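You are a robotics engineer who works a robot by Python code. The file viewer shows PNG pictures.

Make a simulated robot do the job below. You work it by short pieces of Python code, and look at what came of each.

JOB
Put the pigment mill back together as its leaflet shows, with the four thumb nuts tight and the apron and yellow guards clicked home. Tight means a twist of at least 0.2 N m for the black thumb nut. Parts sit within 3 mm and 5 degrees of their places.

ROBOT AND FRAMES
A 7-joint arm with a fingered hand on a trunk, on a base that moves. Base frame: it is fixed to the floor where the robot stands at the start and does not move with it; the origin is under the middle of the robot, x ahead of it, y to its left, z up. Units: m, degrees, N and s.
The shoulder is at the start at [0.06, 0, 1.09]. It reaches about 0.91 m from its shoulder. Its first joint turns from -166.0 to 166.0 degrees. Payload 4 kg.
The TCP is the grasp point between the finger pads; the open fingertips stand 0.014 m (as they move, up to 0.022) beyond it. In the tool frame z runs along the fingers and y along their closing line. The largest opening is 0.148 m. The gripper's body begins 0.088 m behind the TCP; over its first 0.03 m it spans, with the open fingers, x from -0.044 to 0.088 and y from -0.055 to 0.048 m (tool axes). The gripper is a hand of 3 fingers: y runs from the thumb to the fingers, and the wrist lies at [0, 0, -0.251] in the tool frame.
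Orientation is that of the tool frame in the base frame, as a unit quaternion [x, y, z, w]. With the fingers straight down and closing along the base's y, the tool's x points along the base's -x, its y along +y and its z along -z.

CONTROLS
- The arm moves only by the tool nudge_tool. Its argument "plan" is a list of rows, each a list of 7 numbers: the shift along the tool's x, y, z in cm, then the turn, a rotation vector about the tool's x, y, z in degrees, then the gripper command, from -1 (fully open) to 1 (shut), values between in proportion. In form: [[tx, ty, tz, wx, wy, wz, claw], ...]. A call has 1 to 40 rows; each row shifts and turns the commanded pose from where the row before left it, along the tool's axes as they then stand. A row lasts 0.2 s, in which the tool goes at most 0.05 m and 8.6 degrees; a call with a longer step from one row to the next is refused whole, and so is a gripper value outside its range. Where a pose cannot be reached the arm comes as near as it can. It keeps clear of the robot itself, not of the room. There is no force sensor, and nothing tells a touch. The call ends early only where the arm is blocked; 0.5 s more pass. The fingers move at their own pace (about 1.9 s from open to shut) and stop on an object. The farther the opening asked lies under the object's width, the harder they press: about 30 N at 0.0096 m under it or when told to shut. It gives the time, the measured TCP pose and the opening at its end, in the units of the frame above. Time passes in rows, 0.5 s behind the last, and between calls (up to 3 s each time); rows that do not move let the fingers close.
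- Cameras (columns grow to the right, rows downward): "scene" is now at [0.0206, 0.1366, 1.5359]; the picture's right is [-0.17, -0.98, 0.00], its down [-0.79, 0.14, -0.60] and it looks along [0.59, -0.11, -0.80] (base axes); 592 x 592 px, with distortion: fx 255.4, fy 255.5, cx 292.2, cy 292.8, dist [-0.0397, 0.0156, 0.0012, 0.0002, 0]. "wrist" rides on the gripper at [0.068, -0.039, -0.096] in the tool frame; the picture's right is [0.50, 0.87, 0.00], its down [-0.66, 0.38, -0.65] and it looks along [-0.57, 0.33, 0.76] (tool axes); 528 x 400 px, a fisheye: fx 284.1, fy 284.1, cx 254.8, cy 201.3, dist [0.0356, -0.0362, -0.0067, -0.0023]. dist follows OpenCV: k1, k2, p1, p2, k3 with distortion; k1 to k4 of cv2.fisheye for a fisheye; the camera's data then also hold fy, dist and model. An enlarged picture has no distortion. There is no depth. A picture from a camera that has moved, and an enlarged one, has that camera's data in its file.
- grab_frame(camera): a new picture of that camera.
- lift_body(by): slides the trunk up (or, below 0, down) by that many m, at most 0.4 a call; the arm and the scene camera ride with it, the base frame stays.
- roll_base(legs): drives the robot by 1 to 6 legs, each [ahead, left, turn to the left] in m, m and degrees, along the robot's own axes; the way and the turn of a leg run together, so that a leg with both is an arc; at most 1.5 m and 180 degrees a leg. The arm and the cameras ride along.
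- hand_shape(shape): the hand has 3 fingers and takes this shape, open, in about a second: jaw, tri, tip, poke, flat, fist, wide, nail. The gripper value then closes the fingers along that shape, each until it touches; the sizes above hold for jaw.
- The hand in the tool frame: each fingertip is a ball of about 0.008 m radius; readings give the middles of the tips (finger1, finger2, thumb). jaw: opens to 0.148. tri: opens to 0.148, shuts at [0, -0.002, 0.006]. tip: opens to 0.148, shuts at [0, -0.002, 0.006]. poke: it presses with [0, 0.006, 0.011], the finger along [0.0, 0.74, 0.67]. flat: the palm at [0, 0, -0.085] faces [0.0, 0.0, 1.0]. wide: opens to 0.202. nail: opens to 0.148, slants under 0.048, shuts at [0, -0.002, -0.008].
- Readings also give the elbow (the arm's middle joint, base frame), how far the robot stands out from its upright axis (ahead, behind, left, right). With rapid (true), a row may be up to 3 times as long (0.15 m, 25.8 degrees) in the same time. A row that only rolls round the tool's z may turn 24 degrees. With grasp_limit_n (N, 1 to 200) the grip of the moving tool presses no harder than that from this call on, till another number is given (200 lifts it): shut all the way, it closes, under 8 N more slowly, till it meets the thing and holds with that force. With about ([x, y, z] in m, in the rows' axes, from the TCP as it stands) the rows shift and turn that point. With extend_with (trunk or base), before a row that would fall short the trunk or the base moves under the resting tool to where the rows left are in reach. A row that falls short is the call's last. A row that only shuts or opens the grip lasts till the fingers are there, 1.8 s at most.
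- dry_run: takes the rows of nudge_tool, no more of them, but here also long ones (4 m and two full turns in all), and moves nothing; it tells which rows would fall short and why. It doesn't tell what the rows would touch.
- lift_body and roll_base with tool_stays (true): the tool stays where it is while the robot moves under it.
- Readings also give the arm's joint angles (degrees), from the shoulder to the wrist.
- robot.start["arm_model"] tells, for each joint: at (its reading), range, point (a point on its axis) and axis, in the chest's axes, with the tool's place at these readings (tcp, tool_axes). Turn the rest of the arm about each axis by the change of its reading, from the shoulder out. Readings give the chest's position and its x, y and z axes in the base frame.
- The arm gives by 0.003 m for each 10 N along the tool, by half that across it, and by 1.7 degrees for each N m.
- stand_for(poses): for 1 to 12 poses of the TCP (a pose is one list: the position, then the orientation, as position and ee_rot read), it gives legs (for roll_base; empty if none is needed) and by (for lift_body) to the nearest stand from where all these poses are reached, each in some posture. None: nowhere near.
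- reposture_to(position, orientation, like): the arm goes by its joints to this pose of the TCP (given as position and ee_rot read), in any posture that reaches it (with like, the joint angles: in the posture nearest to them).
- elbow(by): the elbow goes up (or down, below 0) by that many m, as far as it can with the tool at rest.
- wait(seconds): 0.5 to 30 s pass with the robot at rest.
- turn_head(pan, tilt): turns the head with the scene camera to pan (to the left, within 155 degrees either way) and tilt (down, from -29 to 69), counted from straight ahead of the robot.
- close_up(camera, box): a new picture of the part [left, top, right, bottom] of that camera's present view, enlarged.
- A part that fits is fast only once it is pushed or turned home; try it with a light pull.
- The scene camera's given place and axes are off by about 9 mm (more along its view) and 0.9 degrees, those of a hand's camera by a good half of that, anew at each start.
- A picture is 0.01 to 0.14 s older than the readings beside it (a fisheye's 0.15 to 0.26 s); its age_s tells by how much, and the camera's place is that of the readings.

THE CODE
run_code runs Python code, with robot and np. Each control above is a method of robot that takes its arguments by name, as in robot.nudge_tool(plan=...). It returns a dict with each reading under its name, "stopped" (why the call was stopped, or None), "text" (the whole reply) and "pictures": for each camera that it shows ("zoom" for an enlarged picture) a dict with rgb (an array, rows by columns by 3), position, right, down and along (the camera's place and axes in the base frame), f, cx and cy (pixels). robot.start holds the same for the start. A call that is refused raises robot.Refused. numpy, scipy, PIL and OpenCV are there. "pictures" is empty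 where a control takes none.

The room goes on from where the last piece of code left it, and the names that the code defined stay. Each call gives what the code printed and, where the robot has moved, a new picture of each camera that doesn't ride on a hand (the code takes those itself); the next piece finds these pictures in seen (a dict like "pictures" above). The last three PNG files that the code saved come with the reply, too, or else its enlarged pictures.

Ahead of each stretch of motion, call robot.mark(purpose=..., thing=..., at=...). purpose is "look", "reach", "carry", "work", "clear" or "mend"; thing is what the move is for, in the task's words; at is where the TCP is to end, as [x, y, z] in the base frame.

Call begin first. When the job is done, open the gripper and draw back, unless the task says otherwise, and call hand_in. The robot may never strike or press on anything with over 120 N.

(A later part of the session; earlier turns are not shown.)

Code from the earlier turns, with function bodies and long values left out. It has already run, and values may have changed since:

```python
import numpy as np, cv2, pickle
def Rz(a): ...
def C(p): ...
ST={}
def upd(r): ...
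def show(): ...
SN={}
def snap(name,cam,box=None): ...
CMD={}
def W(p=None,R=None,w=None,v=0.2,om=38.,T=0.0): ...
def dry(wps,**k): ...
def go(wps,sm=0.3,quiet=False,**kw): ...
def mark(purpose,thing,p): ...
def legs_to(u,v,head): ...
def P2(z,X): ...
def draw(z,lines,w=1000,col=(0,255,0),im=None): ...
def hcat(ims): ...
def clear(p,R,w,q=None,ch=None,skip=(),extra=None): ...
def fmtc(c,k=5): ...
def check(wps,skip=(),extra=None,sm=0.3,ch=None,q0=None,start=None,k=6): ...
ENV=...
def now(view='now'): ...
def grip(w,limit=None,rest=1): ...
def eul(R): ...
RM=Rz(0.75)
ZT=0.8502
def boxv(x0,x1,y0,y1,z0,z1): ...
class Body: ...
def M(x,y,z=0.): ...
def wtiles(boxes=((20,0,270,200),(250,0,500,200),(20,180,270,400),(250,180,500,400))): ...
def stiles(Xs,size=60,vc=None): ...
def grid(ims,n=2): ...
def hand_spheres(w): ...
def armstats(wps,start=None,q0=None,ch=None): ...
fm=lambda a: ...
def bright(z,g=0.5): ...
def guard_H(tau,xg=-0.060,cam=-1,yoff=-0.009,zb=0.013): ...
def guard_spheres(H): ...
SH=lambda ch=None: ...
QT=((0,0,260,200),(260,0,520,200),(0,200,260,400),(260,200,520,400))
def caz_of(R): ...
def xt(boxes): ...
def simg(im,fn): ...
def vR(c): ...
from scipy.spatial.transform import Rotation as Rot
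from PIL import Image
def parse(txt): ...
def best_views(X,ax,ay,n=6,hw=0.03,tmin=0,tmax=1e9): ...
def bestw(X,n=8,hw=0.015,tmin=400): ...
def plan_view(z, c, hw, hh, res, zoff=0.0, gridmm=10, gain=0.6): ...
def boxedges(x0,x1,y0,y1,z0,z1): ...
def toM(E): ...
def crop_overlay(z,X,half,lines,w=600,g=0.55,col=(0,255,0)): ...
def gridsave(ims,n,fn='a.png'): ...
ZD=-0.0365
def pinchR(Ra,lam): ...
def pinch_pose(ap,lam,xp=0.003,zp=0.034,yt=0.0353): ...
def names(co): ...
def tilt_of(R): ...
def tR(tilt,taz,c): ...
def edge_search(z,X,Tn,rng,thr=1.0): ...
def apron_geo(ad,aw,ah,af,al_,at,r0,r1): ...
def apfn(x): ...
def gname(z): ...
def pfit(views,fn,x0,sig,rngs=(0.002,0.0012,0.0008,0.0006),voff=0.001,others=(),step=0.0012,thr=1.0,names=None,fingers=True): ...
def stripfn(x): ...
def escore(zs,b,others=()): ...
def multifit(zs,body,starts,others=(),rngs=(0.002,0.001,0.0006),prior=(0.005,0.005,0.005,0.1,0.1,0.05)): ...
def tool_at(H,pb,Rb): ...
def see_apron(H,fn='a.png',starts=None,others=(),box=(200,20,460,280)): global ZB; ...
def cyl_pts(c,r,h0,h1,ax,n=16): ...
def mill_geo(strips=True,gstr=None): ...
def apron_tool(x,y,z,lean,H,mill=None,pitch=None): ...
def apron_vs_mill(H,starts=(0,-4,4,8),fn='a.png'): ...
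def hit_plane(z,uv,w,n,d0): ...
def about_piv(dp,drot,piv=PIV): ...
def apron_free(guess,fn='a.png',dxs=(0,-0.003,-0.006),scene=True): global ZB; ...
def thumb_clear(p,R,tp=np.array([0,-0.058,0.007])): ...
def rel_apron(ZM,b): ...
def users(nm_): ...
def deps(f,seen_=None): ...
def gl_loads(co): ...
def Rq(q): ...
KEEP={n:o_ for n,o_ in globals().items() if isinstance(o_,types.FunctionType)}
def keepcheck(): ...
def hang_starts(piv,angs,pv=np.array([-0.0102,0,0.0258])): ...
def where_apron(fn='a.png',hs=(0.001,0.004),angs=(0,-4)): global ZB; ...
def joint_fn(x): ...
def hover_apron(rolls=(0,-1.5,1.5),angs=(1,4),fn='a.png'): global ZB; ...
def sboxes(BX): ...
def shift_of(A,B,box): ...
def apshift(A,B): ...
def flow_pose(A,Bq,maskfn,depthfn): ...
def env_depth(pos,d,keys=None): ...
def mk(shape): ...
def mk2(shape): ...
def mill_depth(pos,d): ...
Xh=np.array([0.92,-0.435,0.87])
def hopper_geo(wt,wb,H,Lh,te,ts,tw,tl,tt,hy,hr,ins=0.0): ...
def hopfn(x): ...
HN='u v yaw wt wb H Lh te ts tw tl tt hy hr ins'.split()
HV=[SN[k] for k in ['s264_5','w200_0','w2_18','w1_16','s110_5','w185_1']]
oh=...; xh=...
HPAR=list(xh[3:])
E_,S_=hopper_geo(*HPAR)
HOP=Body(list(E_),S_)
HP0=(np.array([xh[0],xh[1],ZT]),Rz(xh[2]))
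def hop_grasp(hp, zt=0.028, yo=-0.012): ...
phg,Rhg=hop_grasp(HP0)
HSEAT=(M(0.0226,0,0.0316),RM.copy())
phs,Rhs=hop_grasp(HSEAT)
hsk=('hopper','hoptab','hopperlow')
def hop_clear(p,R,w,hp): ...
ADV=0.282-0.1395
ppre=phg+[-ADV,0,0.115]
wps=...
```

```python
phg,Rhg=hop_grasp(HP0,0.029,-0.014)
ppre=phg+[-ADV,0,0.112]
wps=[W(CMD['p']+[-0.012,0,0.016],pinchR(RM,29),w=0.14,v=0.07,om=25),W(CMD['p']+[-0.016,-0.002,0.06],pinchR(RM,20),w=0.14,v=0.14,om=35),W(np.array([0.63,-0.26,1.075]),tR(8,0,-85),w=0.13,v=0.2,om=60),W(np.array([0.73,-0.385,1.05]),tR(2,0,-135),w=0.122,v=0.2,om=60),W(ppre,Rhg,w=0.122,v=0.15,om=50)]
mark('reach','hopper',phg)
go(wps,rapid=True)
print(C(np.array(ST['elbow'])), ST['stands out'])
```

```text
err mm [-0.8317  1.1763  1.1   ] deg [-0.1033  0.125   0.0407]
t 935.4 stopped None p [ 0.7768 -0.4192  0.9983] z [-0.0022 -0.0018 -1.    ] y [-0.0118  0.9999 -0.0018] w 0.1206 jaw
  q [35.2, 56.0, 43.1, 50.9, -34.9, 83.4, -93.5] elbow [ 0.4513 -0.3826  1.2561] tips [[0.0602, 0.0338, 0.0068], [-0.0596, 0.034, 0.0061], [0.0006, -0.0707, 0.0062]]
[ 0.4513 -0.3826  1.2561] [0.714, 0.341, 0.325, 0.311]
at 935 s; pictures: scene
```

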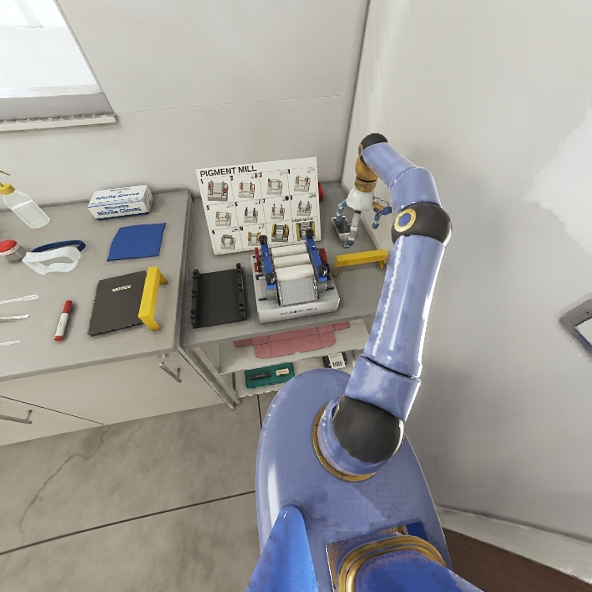

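```python
zr=snap('red1','scene',[300,170,350,220])
SG1=stiles([M(-0.09,0.105,ZD),M(-0.09,-0.105,ZD),M(0.09,0.105,ZD),M(0.09,-0.105,ZD),M(-0.097,0,-0.01)],size=40)
SG2=stiles([np.array([0.7105,-0.4365,0.89])],size=70)
WG=wtiles(QT)
simg(grid([draw(bright(z_,0.8),[],w=640) for z_ in [zr,SG1[4],SG2[0],SG1[0],SG1[1],SG1[2]]],3),'a.png')
simg(grid([draw(bright(z_,0.7),[],w=700) for z_ in WG],2),'b.png')
```

```text
exact-cmd mm [ 0.03 -1.31  1.58] deg [-0.2   0.16 -0.1 ]
at 935 s; pictures: a.png, b.png
```

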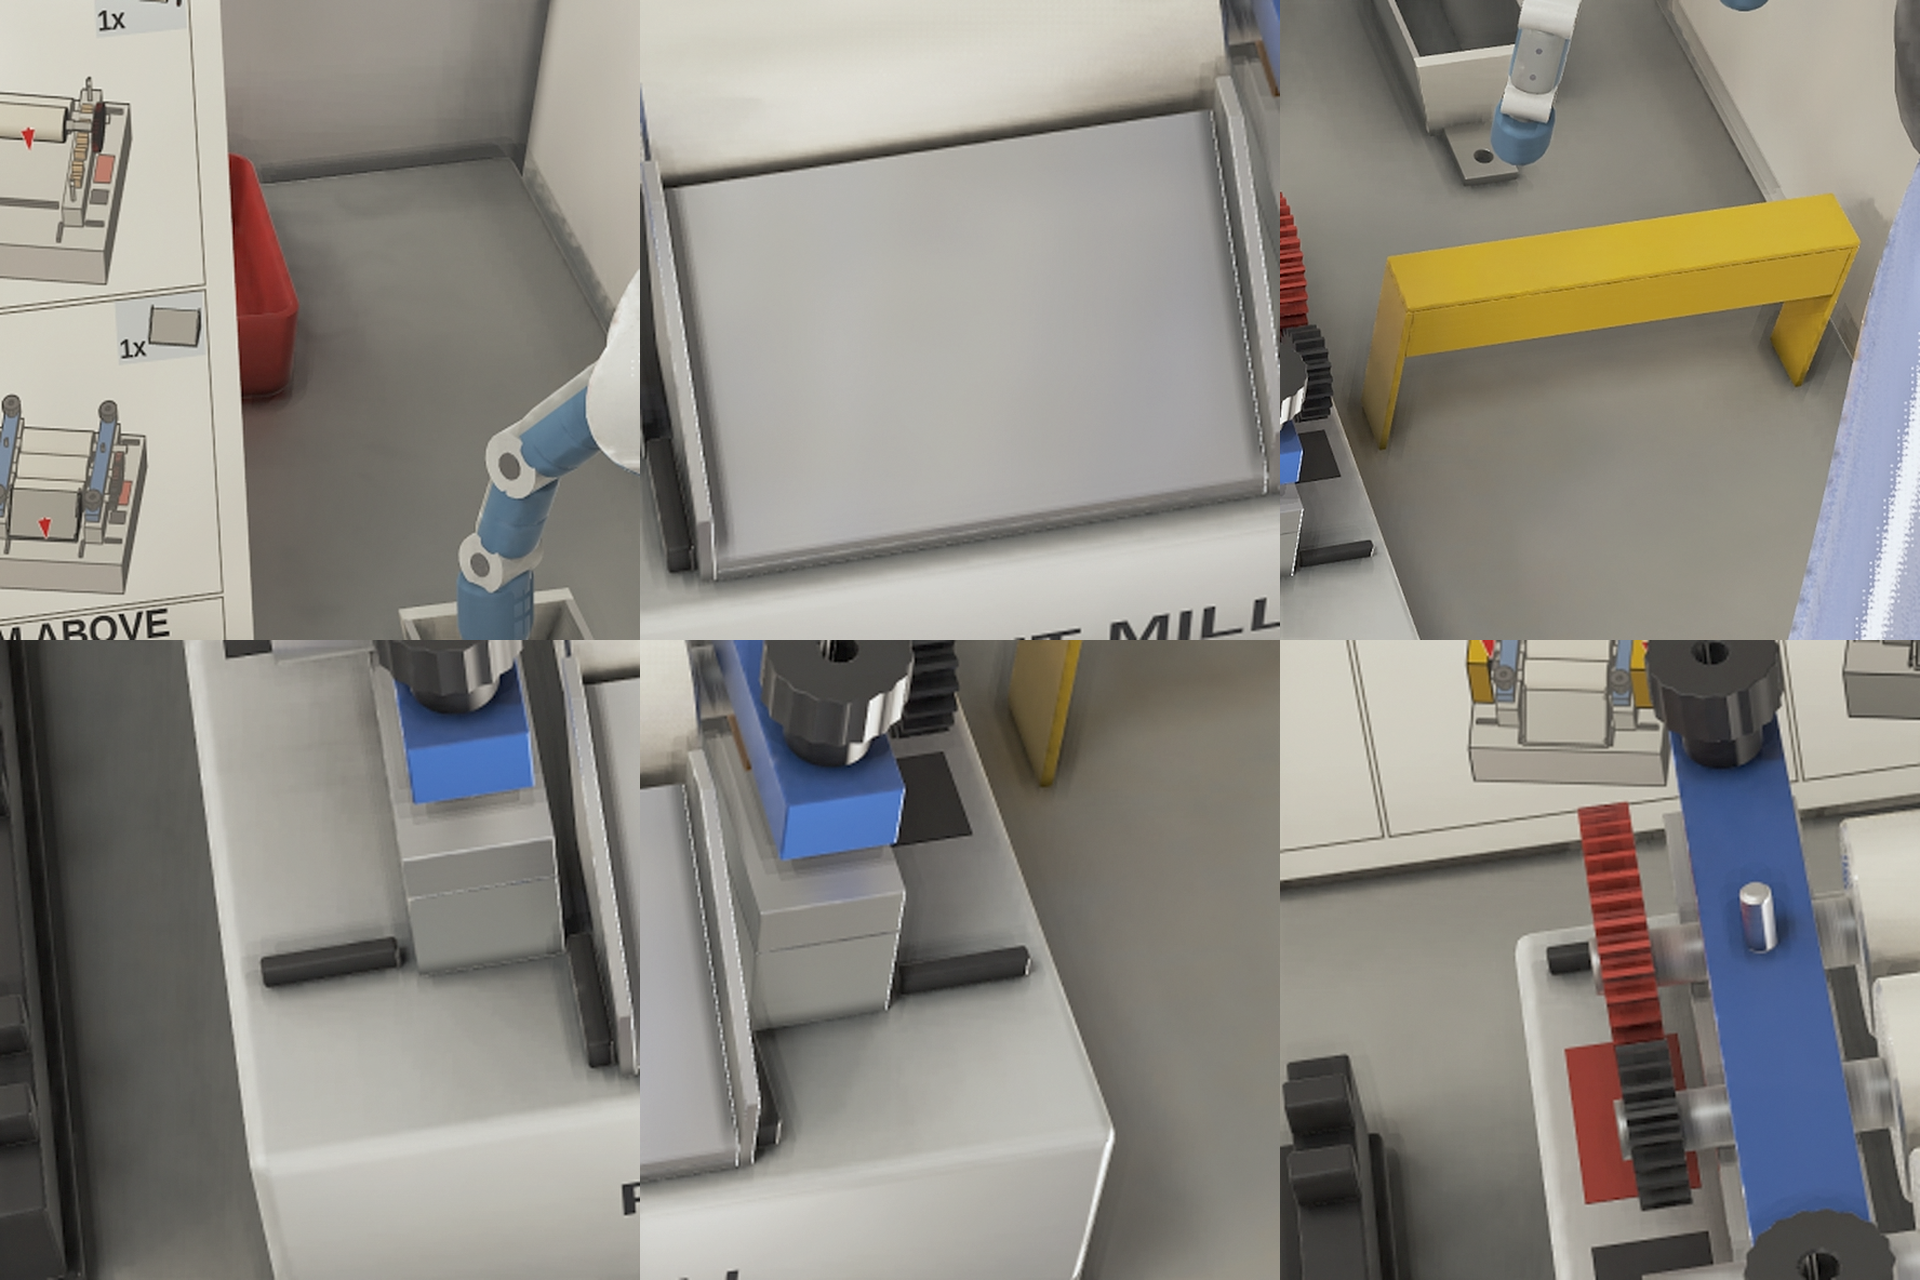

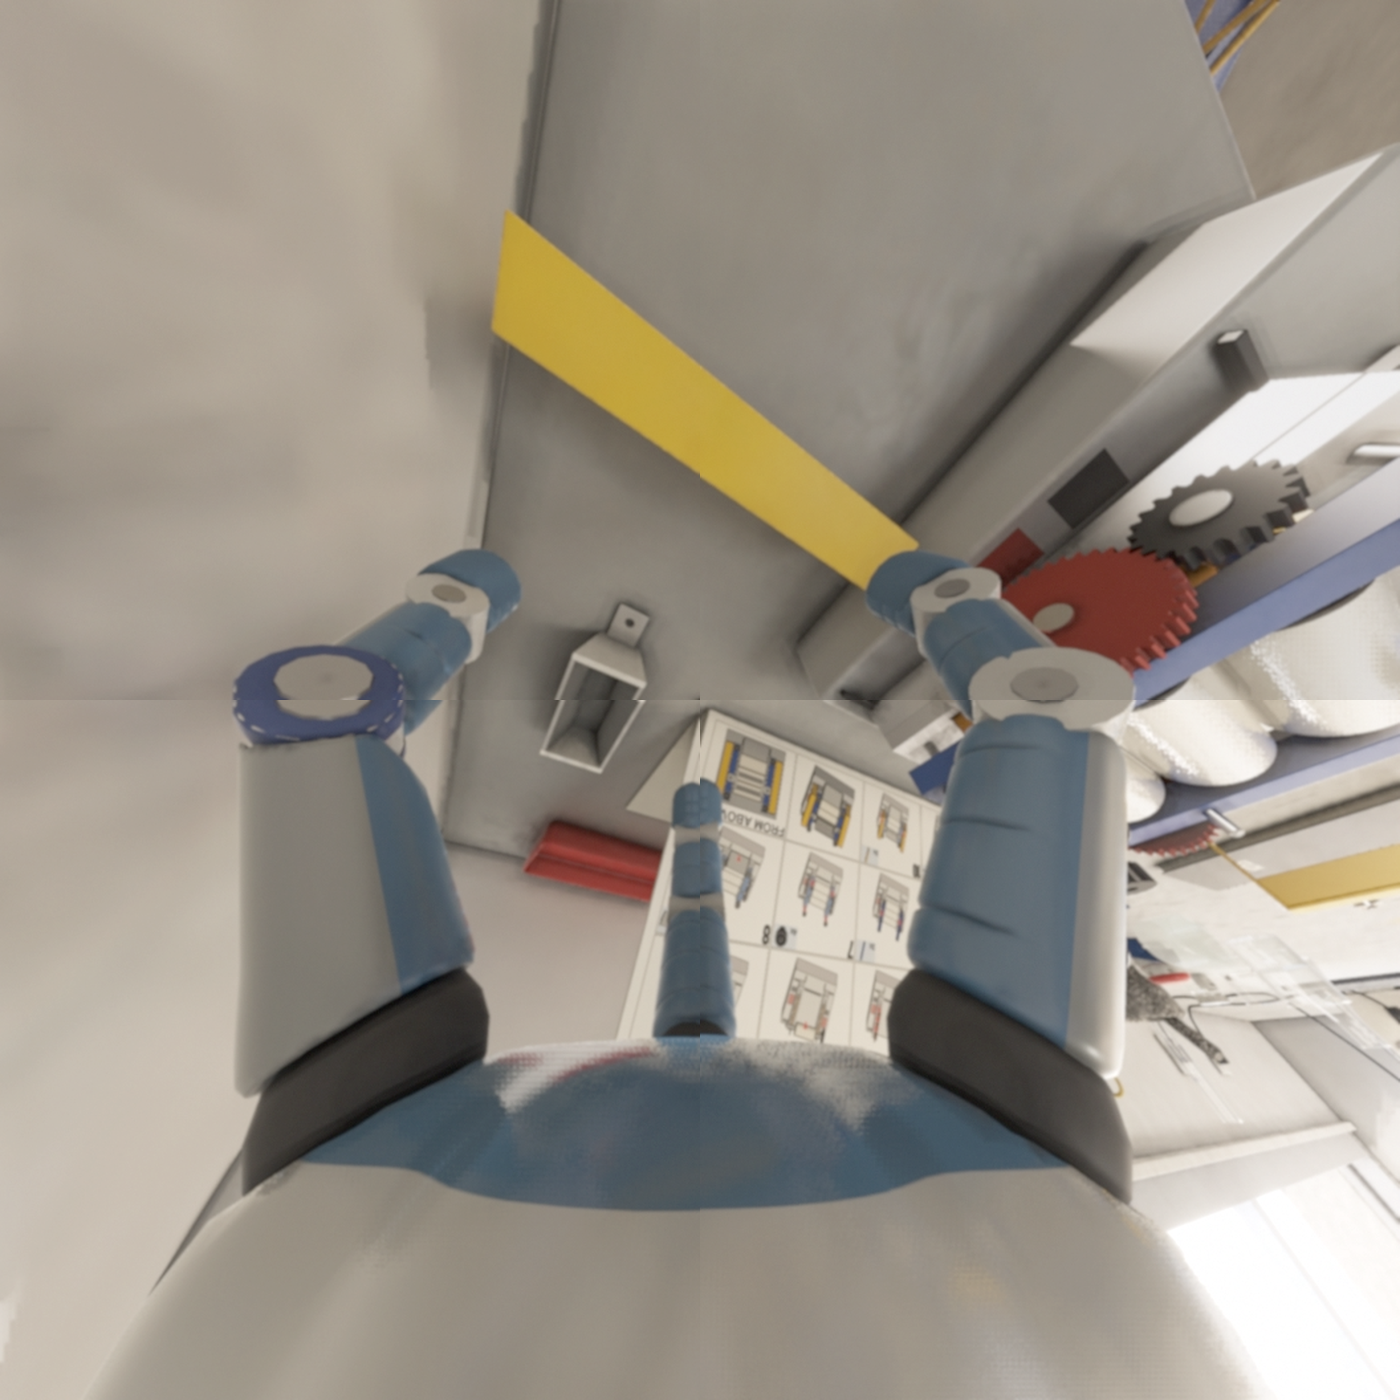

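```python
import inspect
snap('now','wrist'); p,R=now(); print(p,caz_of(R),tilt_of(R)); show()
for du in (0,0.05,0.1,0.1425):
    print(du,fmtc(clear(p+np.array([du,-0.003,0]),R,0.122)))
print(legs_to(0.282,-0.235,0))
for w_ in (0.122,0.1,0.09,0.08,0.07,0.06,0.05):
    print(w_,hop_clear(phg,Rhg,w_,HP0), fmtc(clear(phg,Rhg,w_,skip=hsk)))
print(ST['fingertips'])
```

```text
[ 0.7777 -0.4217  0.9988] -149.46716375813574 (np.float64(0.25231476584717727), np.float64(-128.0475200276187))
t 935.4 stopped None p [ 0.7768 -0.4192  0.9983] z [-0.0022 -0.0018 -1.    ] y [-0.0118  0.9999 -0.0018] w 0.1206 jaw
  q [35.2, 56.0, 43.1, 50.9, -34.9, 83.4, -93.5] elbow [ 0.4513 -0.3826  1.2561] tips [[0.0602, 0.0338, 0.0068], [-0.0596, 0.034, 0.0061], [0.0006, -0.0707, 0.0062]]
0 guard2 54(f1), wallR 54(th), rol_mid3 88(f1), rol_rear1 89(f1), rol_mid1 91(f1)
0.05 wallR 53(th), guard2 68(f1), leaflet 78(f2), rol_rear1 93(f1), hopper 94(f2)
0.1 leaflet 50(f2), wallR 53(th), hopper 94(f2), mill 100(f1), guard2 104(f1)
0.1425 leaflet 43(f2), wallR 52(th), hopper 94(f2), hopperlow 114(f2), mill 116(f1)
[[0.14473361244350225, 0.0009505594389499949, 0.1999999999999993]]
0.122 {'th': 7.8, 'f1': 4.0, 'f2': 4.0, 'cam': 75.6} table 21(f1), leaffoot 44(f2), leaflet 48(f2), wallR 56(th), mill 88(f1)
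0.1 {'th': 3.7, 'f1': 0.8, 'f2': 0.8, 'cam': 75.6} table 21(f1), leaflet 48(f2), leaffoot 49(f2), wallR 62(th), mill 94(f1)
0.09 {'th': 0.7, 'f1': -0.7, 'f2': -0.7, 'cam': 75.6} table 21(f1), leaflet 49(f2), leaffoot 51(f2), wallR 63(th), mill 95(f1)
0.08 {'th': -1.6, 'f1': -1.2, 'f2': -1.2, 'cam': 75.6} table 21(f1), leaflet 49(f2), leaffoot 54(f2), wallR 64(th), mill 96(f1)
0.07 {'th': -5.1, 'f1': -2.3, 'f2': -2.3, 'cam': 75.6} table 21(f1), leaflet 49(f2), leaffoot 56(f2), wallR 65(th), mill 97(f1)
0.06 {'th': -8.7, 'f1': -3.4, 'f2': -3.4, 'cam': 75.6} table 21(f1), leaflet 49(f2), leaffoot 58(f1), wallR 66(th), mill 98(f1)
0.05 {'th': -8.9, 'f1': -5.1, 'f2': -5.1, 'cam': 75.6} table 21(f1), leaflet 49(palm), leaffoot 60(f1), wallR 67(th), mill 98(f1)
[[0.0602, 0.0338, 0.0068], [-0.0596, 0.034, 0.0061], [0.0006, -0.0707, 0.0062]]
at 935 s; pictures: none, as the robot has not moved
```

```python
mark('reach','hopper',phg)
upd(robot.roll_base(legs=legs_to(0.282,-0.235,0))); show()
z0=snap('now','wrist'); CMD['p'],CMD['R']=now(); print(CMD['p'],caz_of(CMD['R']),tilt_of(CMD['R']))
zh=snap('hp_a','wrist')
print(P2(zh,HP0[0]))
im=draw(zh,HOP.at(*HP0).lines() if hasattr(HOP,'lines') else [])
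print(type(im)); print([a for a in dir(HOP) if not a.startswith('__')])
```

```text
t 937.1 stopped None p [ 0.92   -0.4175  0.9994] z [-0.0004 -0.004  -1.    ] y [-0.0157  0.9999 -0.004 ] w 0.1206 jaw
  q [35.3, 55.8, 43.1, 51.4, -34.9, 83.1, -93.5] elbow [ 0.5969 -0.3775  1.2589] tips [[0.0602, 0.0338, 0.0068], [-0.0596, 0.034, 0.0061], [0.0006, -0.0707, 0.0062]]
[ 0.9221 -0.4164  1.0001] -149.18766587013832 (np.float64(0.14323512063711683), np.float64(-115.17031573273437))
[[237.85   73.575]]
<class 'PIL.Image.Image'>
['E', 'P', 'R', 'S', 'T', 'at', 'hides', 'lines', 'p']
at 937 s; pictures: scene
```

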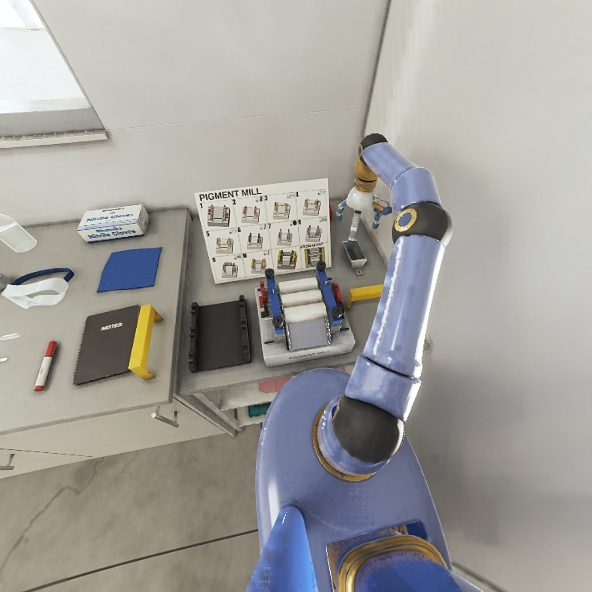

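```python
zh1=snap('hp_b','wrist',[140,0,340,160])
zs1=snap('hp_s','scene',[325,220,395,290])
hb=multifit([zh1],HOP,[(HP0[0]+np.array([dx,dy,0]),HP0[1]) for dx in (-0.003,0,0.003) for dy in (-0.003,0,0.003)],prior=(0.005,0.005,0.0015,0.01,0.01,0.05))
print(hb.p,eul(hb.R))
a=np.array(draw(zh1,hb.lines(),w=900)); b=np.array(draw(zs1,hb.lines(),w=720))
Image.fromarray(hcat([a,b]) if not isinstance(hcat([a,b]),Image.Image) else np.array(hcat([a,b]))).save('a.png')
zl=snap('leaf9','scene',[243,240,333,285]); Image.fromarray(zl['rgb']).resize((1400,700),Image.LANCZOS).save('b.png')
```

```text
scores [0.94 0.94 0.64 0.64 0.57 0.47]
[ 0.9205 -0.4341  0.8514] [-0.12 -0.05 90.66]
Traceback (most recent call last):
  File "code544", line 6, in <module>
    Image.fromarray(hcat([a,b]) if not isinstance(hcat([a,b]),Image.Image) else np.array(hcat([a,b]))).save('a.png')
                                                  ~~~~^^^^^^^
AttributeError: 'numpy.ndarray' object has no attribute 'width'
at 937 s; pictures: 2309_zoom.png, 2310_zoom.png
```

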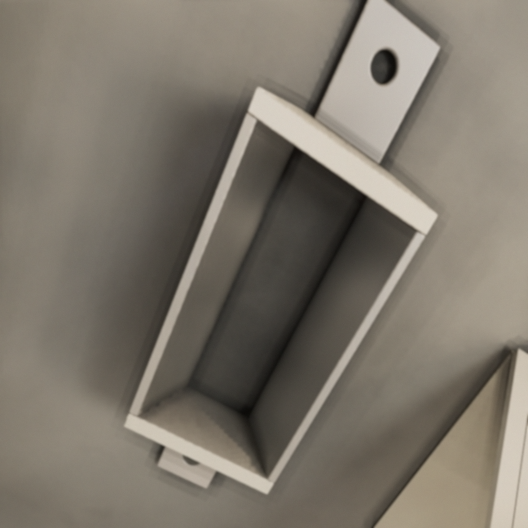

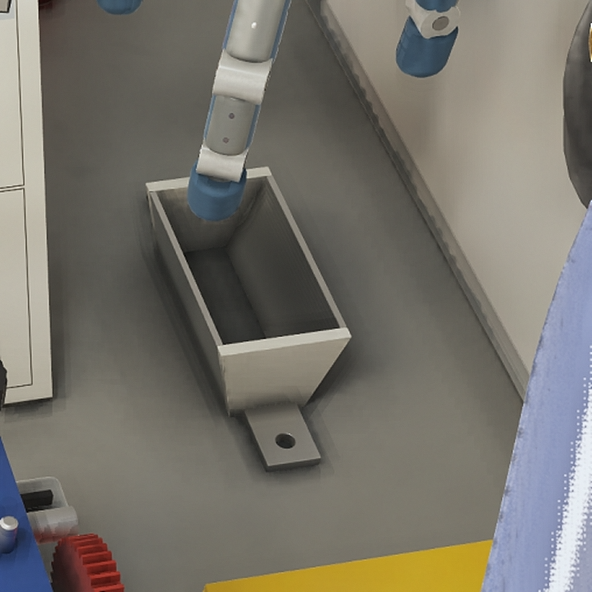

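```python
hcat([draw(zh1,hb.lines(),w=900),draw(zs1,hb.lines(),w=900)]).save('a.png')
zl=snap('leaf9','scene',[215,243,275,285]); zl2=snap('leaf10','scene',[272,238,332,280])
hcat([Image.fromarray(zl['rgb']).resize((950,950),Image.LANCZOS),Image.fromarray(zl2['rgb']).resize((950,950),Image.LANCZOS)]).save('b.png')
```

```text
at 937 s; pictures: a.png, b.png
```

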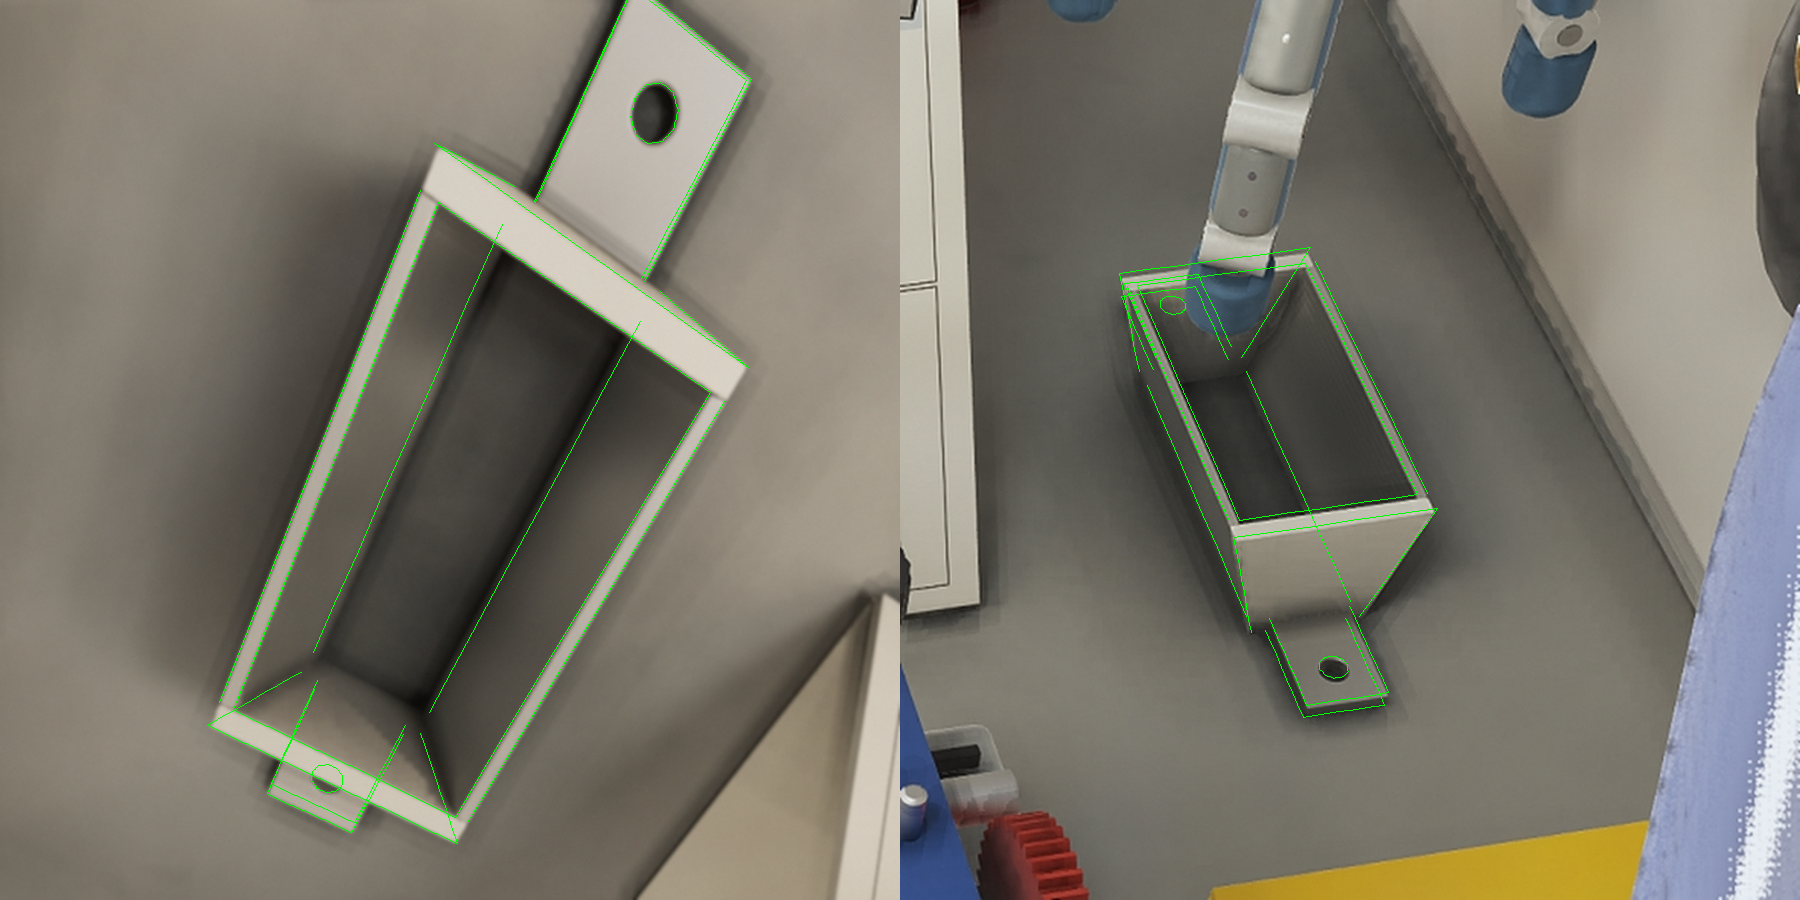

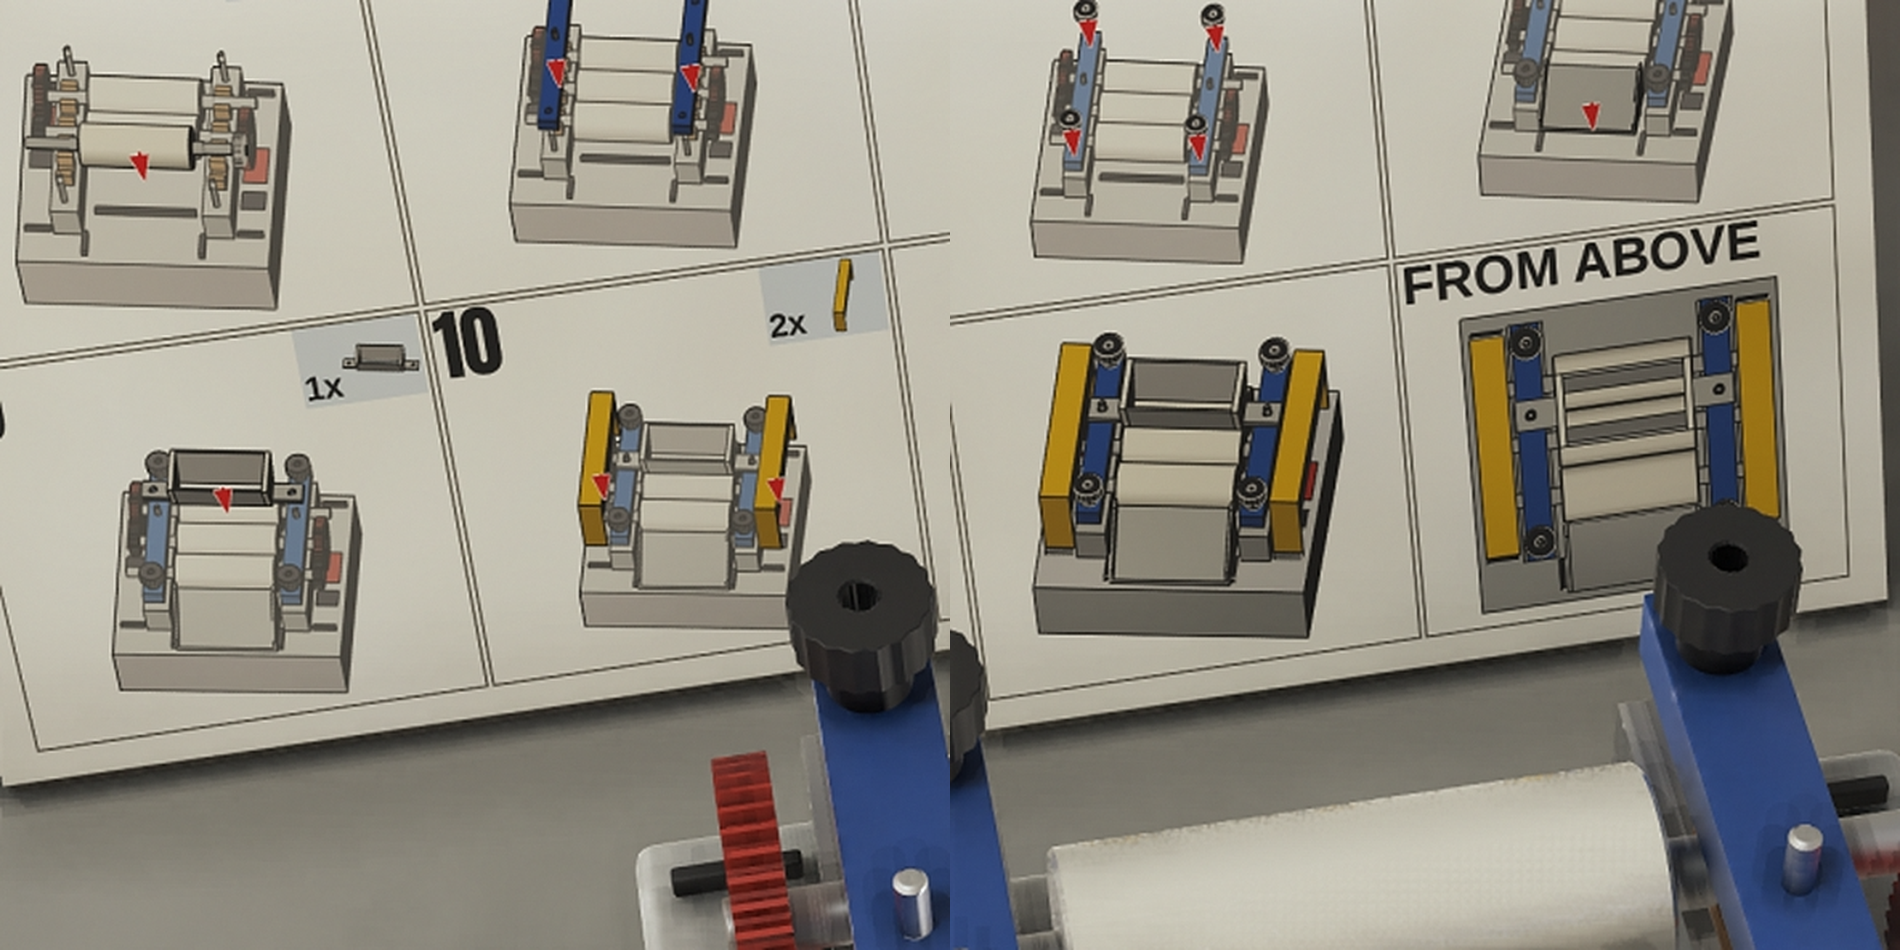

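```python
HP1=(np.r_[hb.p[:2],ZT],Rz(90.66))
phg,Rhg=hop_grasp(HP1,0.030,-0.0135)
print(hop_clear(phg,Rhg,0.122,HP1))
wps=[W(phg+[0,0,0.035],Rhg,0.122,v=0.16),W(phg,Rhg,0.122,v=0.08),W(T=0.3)]
print(check(wps,skip=hsk)); print(fm(armstats(wps)))
go(wps)
z=snap('now','wrist'); p,R=now(); print((p-phg)*1000,caz_of(R),tilt_of(R))
zh2=snap('hp_c','wrist'); zs2=snap('hp_s2','scene',[325,220,395,290])
hb2=multifit([zh2],HOP,[(HP1[0]+np.array([dx,dy,0]),HP1[1]) for dx in (-0.002,0,0.002) for dy in (-0.002,0,0.002)],prior=(0.005,0.005,0.0015,0.01,0.01,0.05))
print(hb2.p,eul(hb2.R))
hcat([draw(zh2,hb2.lines(),w=1000),draw(zs2,[],w=758)]).save('a.png')
```

```text
{'th': 8.8, 'f1': 3.2, 'f2': 3.2, 'cam': 76.6}
8 rows; ik err 0.0 mm q end [ 37.  63.  40.  59. -38.  70. -91.] | table 22(f1@7), leaflet 34(f2@0), leaffoot 45(f2@7), wallR 56(th@5), mill 88(f1@5), guard2 116(cam@7)
[ 36.6674  62.816   40.388   59.1877 -37.9302  69.6784 -90.7618]
{'n': 8.0, 'err': 0.0, 'elv': -0.398, 'elz': 1.222, 'q2': 56.423, 'q4': 59.188, 'rate': 3.706, 'travel': 39.985, 'qend': array([ 37.,  63.,  40.,  59., -38.,  70., -91.]), 'el': array([ 0.61, -0.4 ,  1.22])}
err mm [-0.6538 -0.4823 -1.2   ] deg [-0.2282  0.0217  0.2419]
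t 938.8 stopped None p [ 0.9197 -0.4211  0.885 ] z [-0.0004 -0.004  -1.    ] y [-0.0157  0.9999 -0.004 ] w 0.1206 jaw
  q [36.5, 62.0, 39.3, 60.2, -37.1, 69.0, -91.0] elbow [ 0.6105 -0.3991  1.2238] tips [[0.0602, 0.0338, 0.0068], [-0.0596, 0.034, 0.0061], [0.0006, -0.0707, 0.0062]]
[-0.8537  0.1489 -1.129 ] -149.173473436822 (np.float64(0.25882572923391767), np.float64(-99.64259113143511))
scores [0.9  0.9  0.55 0.52 0.48 0.47]
[ 0.921  -0.4344  0.8479] [-0.06  0.04 90.68]
at 939 s; pictures: scene, a.png
```

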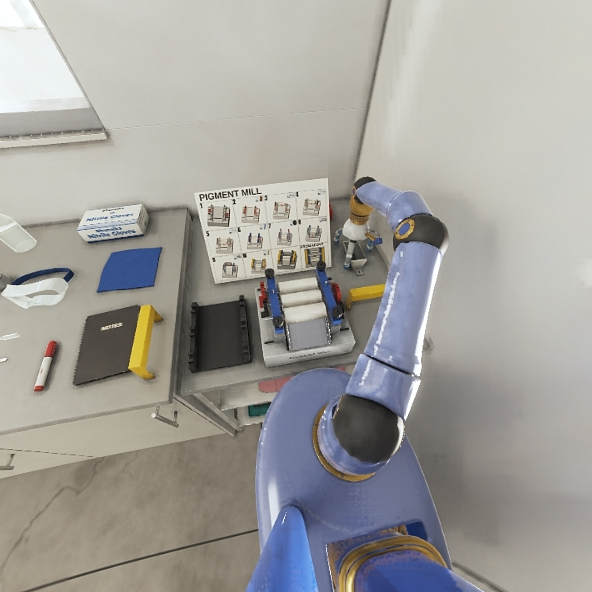

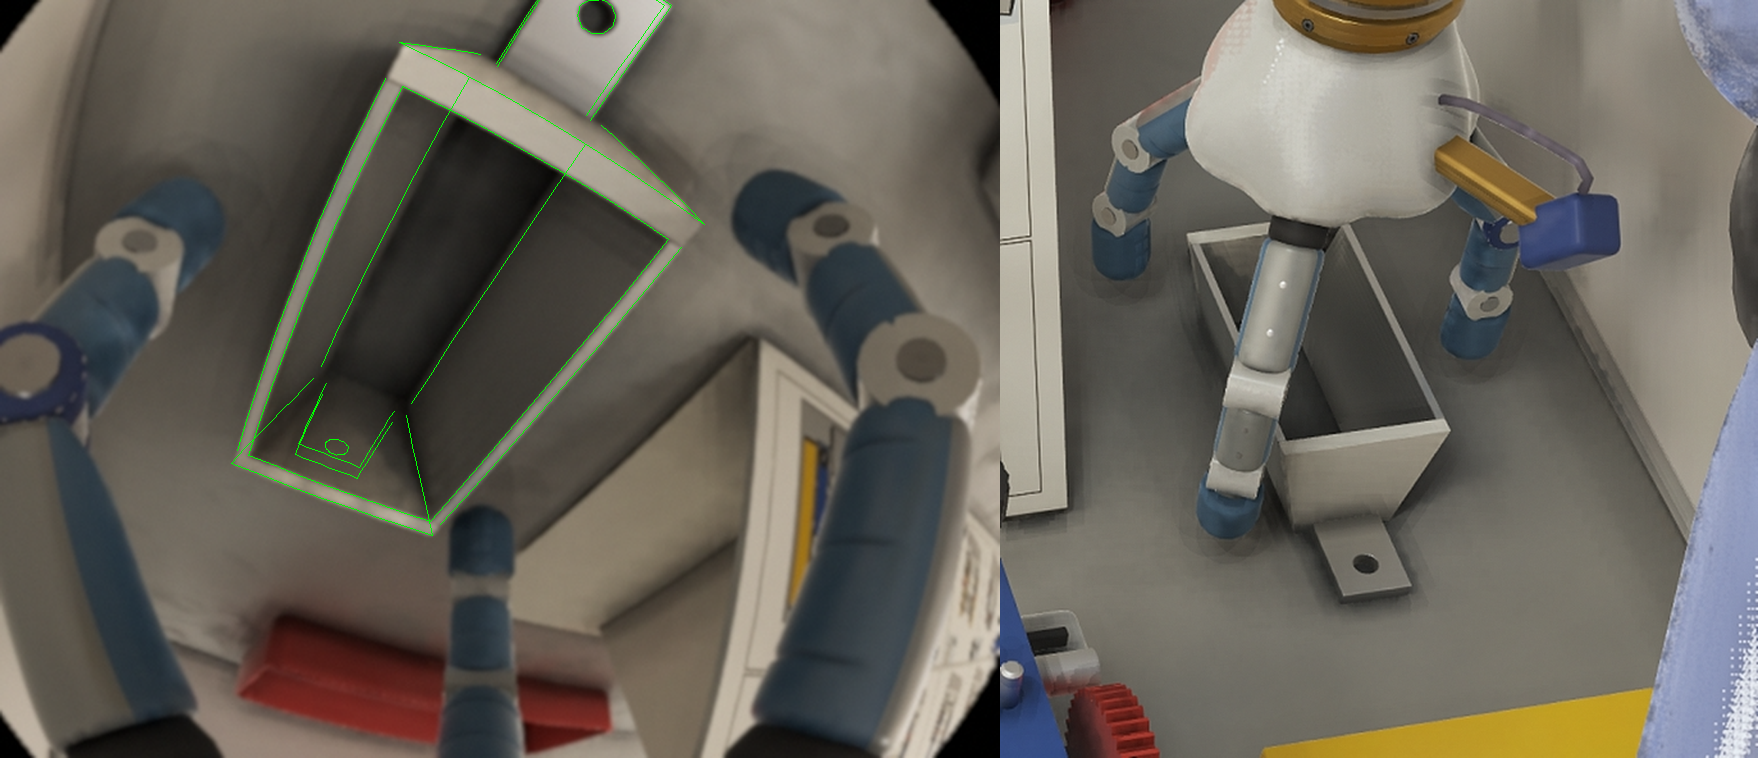

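```python
grip(0.05,12)
show()
z=snap('now','wrist'); p,R=now()
zh3=snap('hp_d','wrist'); zs3=snap('hp_s3','scene',[325,220,395,290])
hb3=multifit([zh3],HOP,[(hb2.p+np.array([dx,dy,0]),hb2.R) for dx in (-0.002,0,0.002) for dy in (-0.003,0,0.003)],prior=(0.005,0.005,0.003,0.08,0.08,0.05))
print(hb3.p,eul(hb3.R))
pc,Rc=now('hp_d')
HH=(Rc.T@(hb3.p-pc),Rc.T@hb3.R); print(HH)
hcat([draw(zh3,hb3.lines(),w=1000),draw(zs3,[],w=758)]).save('a.png')
```

```text
t 940.9 width 0.0591 r [0.0273 0.0278 0.0445] z [0.004  0.0036 0.0053] None
t 940.9 stopped None p [ 0.9198 -0.4211  0.8846] z [-0.0004 -0.004  -1.    ] y [-0.0157  0.9999 -0.004 ] w 0.0591 jaw
  q [36.6, 62.0, 39.4, 60.2, -37.1, 68.9, -91.0] elbow [ 0.6105 -0.3991  1.2238] tips [[0.0217, 0.0166, 0.004], [-0.0215, 0.0177, 0.0036], [-0.0002, -0.0445, 0.0053]]
scores [0.61 0.61 0.6  0.56 0.53 0.46]
[ 0.9203 -0.4331  0.8472] [ 1.12 -2.97 90.9 ]
(array([-0.0005, -0.0124,  0.0375]), array([[ 0.0014,  0.9998, -0.0191],
       [ 0.9984, -0.0025, -0.0556],
       [-0.0556, -0.019 , -0.9983]]))
Traceback (most recent call last):
  File "code547", line 9, in <module>
    hcat([draw(zh3,hb3.lines(),w=1000),draw(zs3,[],w=758)]).save('a.png')
          ~~~~^^^^^^^^^^^^^^^^^^^^^^^^
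TypeError: 'numpy.ndarray' object is not callable
at 941 s; pictures: scene, 2321_zoom.png
```

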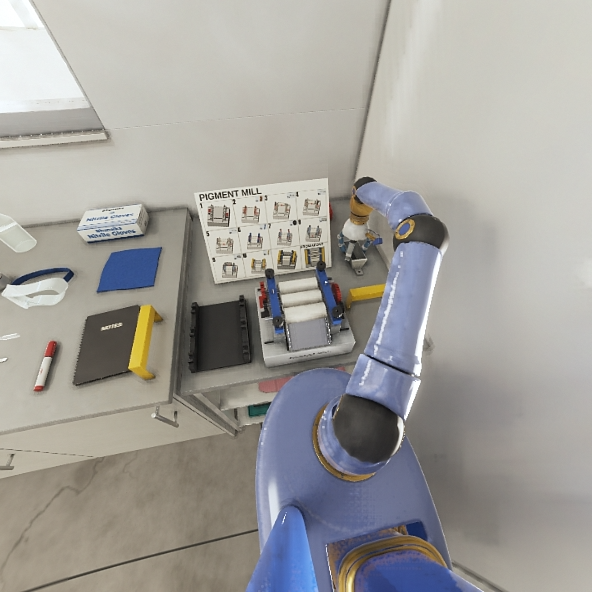

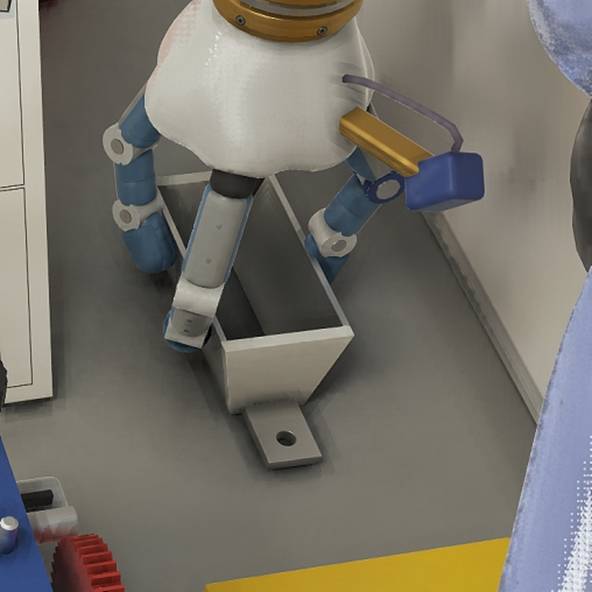

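```python
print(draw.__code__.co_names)
import types
for k,f in list(globals().items()):
    if isinstance(f,types.FunctionType):
        def names(c):
            s=set(c.co_names)
            for cc in c.co_consts:
                if isinstance(cc,types.CodeType): s|=names(cc)
            return s
        u=names(f.__code__)&{'pc','Rc','HH','hb','hb2','hb3','z','p','R','a','b','im','z0','zh','zl'}
        if u&{'pc','Rc','HH'}: print(k,u)
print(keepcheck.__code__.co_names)
try: print(keepcheck())
except Exception as e: print(e)
```

```text
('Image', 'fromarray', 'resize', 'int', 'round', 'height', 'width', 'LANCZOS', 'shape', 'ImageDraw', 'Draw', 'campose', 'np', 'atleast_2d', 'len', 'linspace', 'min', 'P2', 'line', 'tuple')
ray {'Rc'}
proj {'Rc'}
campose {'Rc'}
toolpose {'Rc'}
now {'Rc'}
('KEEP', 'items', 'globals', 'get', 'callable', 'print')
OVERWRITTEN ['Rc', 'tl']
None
at 941 s; pictures: none, as the robot has not moved
```

```python
Rc=KEEP['Rc']; print(Rc); keepcheck()
zq=xt([(150,0,400,170),(100,130,300,300)])
hb3=multifit([zh3]+zq,HOP,[(hb2.p+np.array([dx,dy,0]),Rot.from_euler('x',rx,degrees=True).as_matrix()@hb2.R) for dx in (0,) for dy in (-0.002,0,0.002) for rx in (-3,0,3)],prior=(0.005,0.005,0.003,0.08,0.08,0.05))
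print(hb3.p,eul(hb3.R))
p_,R_=now('hp_d')
HHOP=(R_.T@(hb3.p-p_),R_.T@hb3.R); print(HHOP)
hcat([draw(zh3,hb3.lines(),w=1000),draw(zq[0],hb3.lines(),w=758)]).save('a.png')
```

```text
<function Rc at 0x7f23027cb740>
OVERWRITTEN ['tl']
scores [0.87 0.87 0.62 0.52 0.52 0.52]
[ 0.9206 -0.4332  0.8509] [-0.01 -2.09 91.07]
(array([-0.0008, -0.0125,  0.0338]), array([[ 0.0044,  1.    ,  0.0005],
       [ 0.9992, -0.0044, -0.0404],
       [-0.0404,  0.0007, -0.9992]]))
at 941 s; pictures: a.png
```

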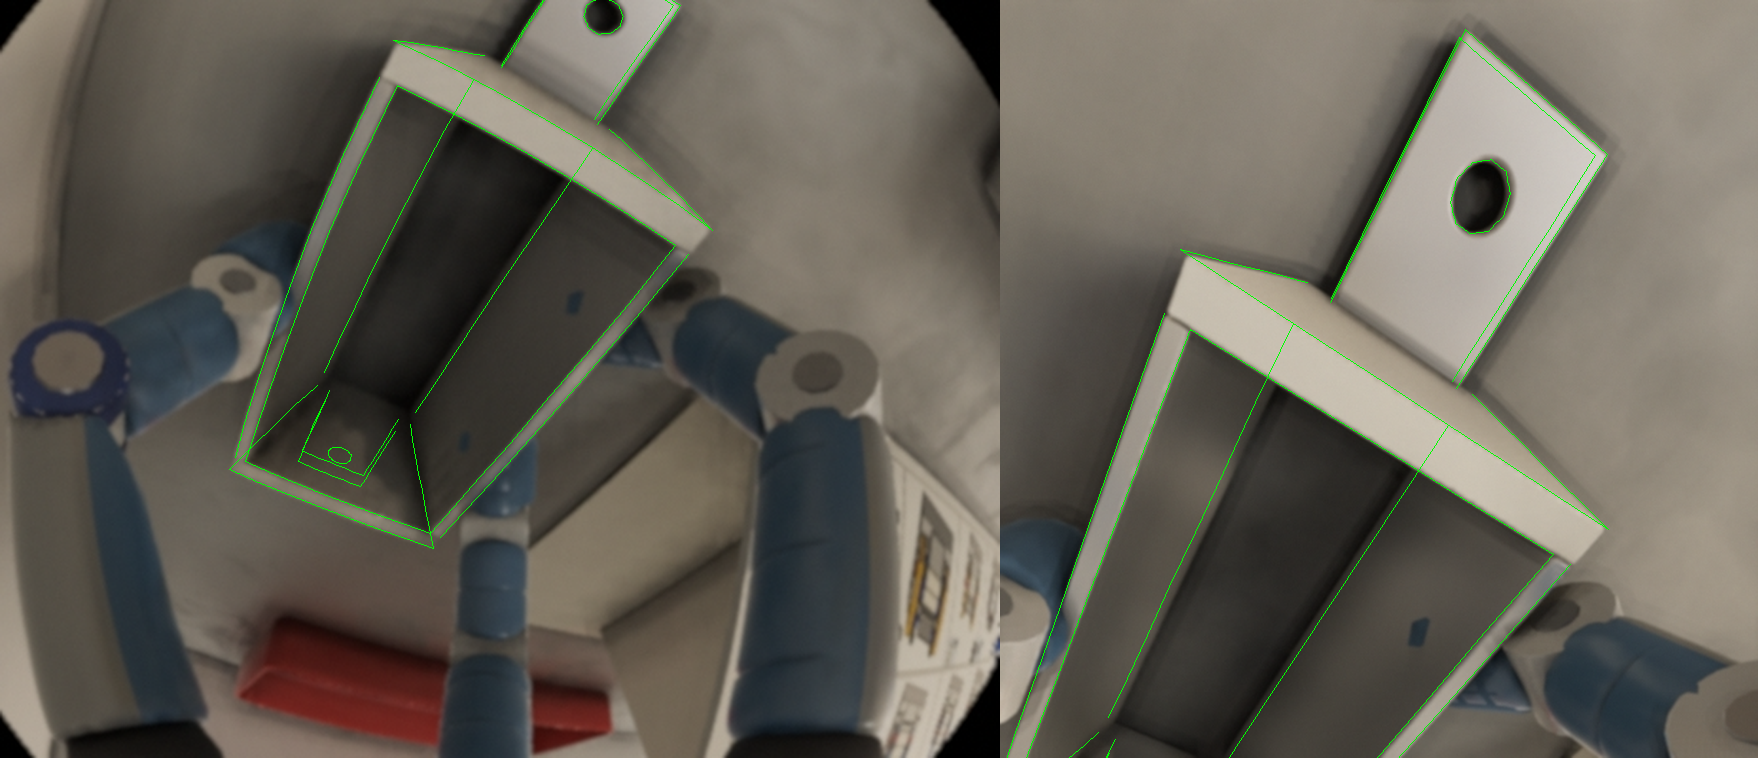

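```python
g_=guard_spheres(guard_H(0)); print(type(g_), np.array(g_).shape if not isinstance(g_,tuple) else [np.array(x).shape for x in g_]); print(np.array(g_)[:3] if not isinstance(g_,tuple) else g_)
def hop_spheres(H):
    Q=[[x,y,z,0.005] for y in (-0.05,-0.025,0,0.025,0.05) for x,z in ((-0.026,0.038),(0.026,0.038),(-0.013,0.004),(0.013,0.004))]
    Q+=[[x,y,0.0027,0.003] for x in (-0.009,0.009) for y in (-0.084,-0.07,0.07,0.084)]
    Q=np.array(Q); Q[:,:3]=H[0]+Q[:,:3]@H[1].T; return Q
# seat orientation with thumb at the mill front
for sgn in (0,180):
    Rb=RM@Rz(sgn); pt,Rt=tool_at(HHOP,HSEAT[0],Rb); print(sgn,pt,caz_of(Rt),tilt_of(Rt))
print(ENV['leaflet'],ENV['pinR'],ENV['nutR3'])
```

```text
<class 'numpy.ndarray'> (52, 4)
[[ 0.0275 -0.0224 -0.009   0.002 ]
 [ 0.0275 -0.0224  0.019   0.002 ]
 [ 0.0275  0.0044 -0.009   0.002 ]]
0 [ 0.7243 -0.1882  1.0216] 120.4770785411565 (np.float64(2.3136068382266477), np.float64(179.72367138870018))
180 [ 0.6965 -0.19    1.0216] -59.5229214588435 (np.float64(2.3136068382266477), np.float64(-0.2763286112998196))
{'c': array([ 0.9605, -0.129 ,  0.984 ]), 'h': array([0.002, 0.208, 0.151]), 'R': array([[ 0.8659, -0.0152,  0.4999],
       [ 0.0131,  0.9999,  0.0076],
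       [-0.5   ,  0.    ,  0.866 ]])} {'c': array([ 0.7114, -0.2642,  0.9948]), 'h': array([0.003, 0.003, 0.008]), 'R': array([[ 0.9999, -0.0131,  0.    ],
       [ 0.0131,  0.9999,  0.    ],
       [ 0.    ,  0.    ,  1.    ]])} {'c': array([ 0.6088, -0.2656,  1.0008]), 'h': array([0.013 , 0.0125, 0.013 ]), 'R': array([[ 1.,  0.,  0.],
       [ 0.,  0., -1.],
       [ 0.,  1.,  0.]]), 'cyl': True}
at 941 s; pictures: none, as the robot has not moved
```

```python
pt,Rt=tool_at(HHOP,HSEAT[0],RM)
R0=CMD['R']; p0=CMD['p']
def sl(R0,R1,s): 
    rv=Rot.from_matrix(R1@R0.T).as_rotvec(); return Rot.from_rotvec(rv*s).as_matrix()@R0
wps=[W(p0+[-0.003,0,0.03],R0,v=0.1),
     W(np.array([0.86,-0.41,0.99]),sl(R0,Rt,0.12),v=0.22),
     W(np.array([0.77,-0.345,1.062]),sl(R0,Rt,0.6),v=0.22),
     W(np.array([0.728,-0.215,1.07]),Rt,v=0.2),
     W(pt+[0,0,0.04],Rt,v=0.1),
     W(pt+[0,0,0.024],Rt,v=0.06),W(T=0.35)]
print(check(wps,skip=hsk,extra=hop_spheres(HHOP))); print(fm(armstats(wps))); print(dry(wps))
```

```text
21 rows; ik err 0.0 mm q end [ 30.  12.  41. 109.  -8.  64.  14.] | table 1(held@0), pinL 11(held@20), pinR 11(held@20), rol_rear2 21(held@20), rol_mid3 21(held@20), nutR1 22(held@13)
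[ 30.1313  12.2529  41.1104 108.7703  -8.4145  64.4629  13.9421]
{'n': 21.0, 'err': 0.0, 'elv': -0.396, 'elz': 1.223, 'q2': 10.798, 'q4': 108.77, 'rate': 9.753, 'travel': 280.299, 'qend': array([ 30.,  12.,  41., 109.,  -8.,  64.,  14.]), 'el': array([ 0.44, -0.26,  1.41])}
21 rows: every row is in reach
fingertips at the last pose, as now bent (base frame): [[0.758, -0.017, 1.039], [0.767, -0.057, 1.039], [0.702, -0.05, 1.04]]
None
at 941 s; pictures: scene
```

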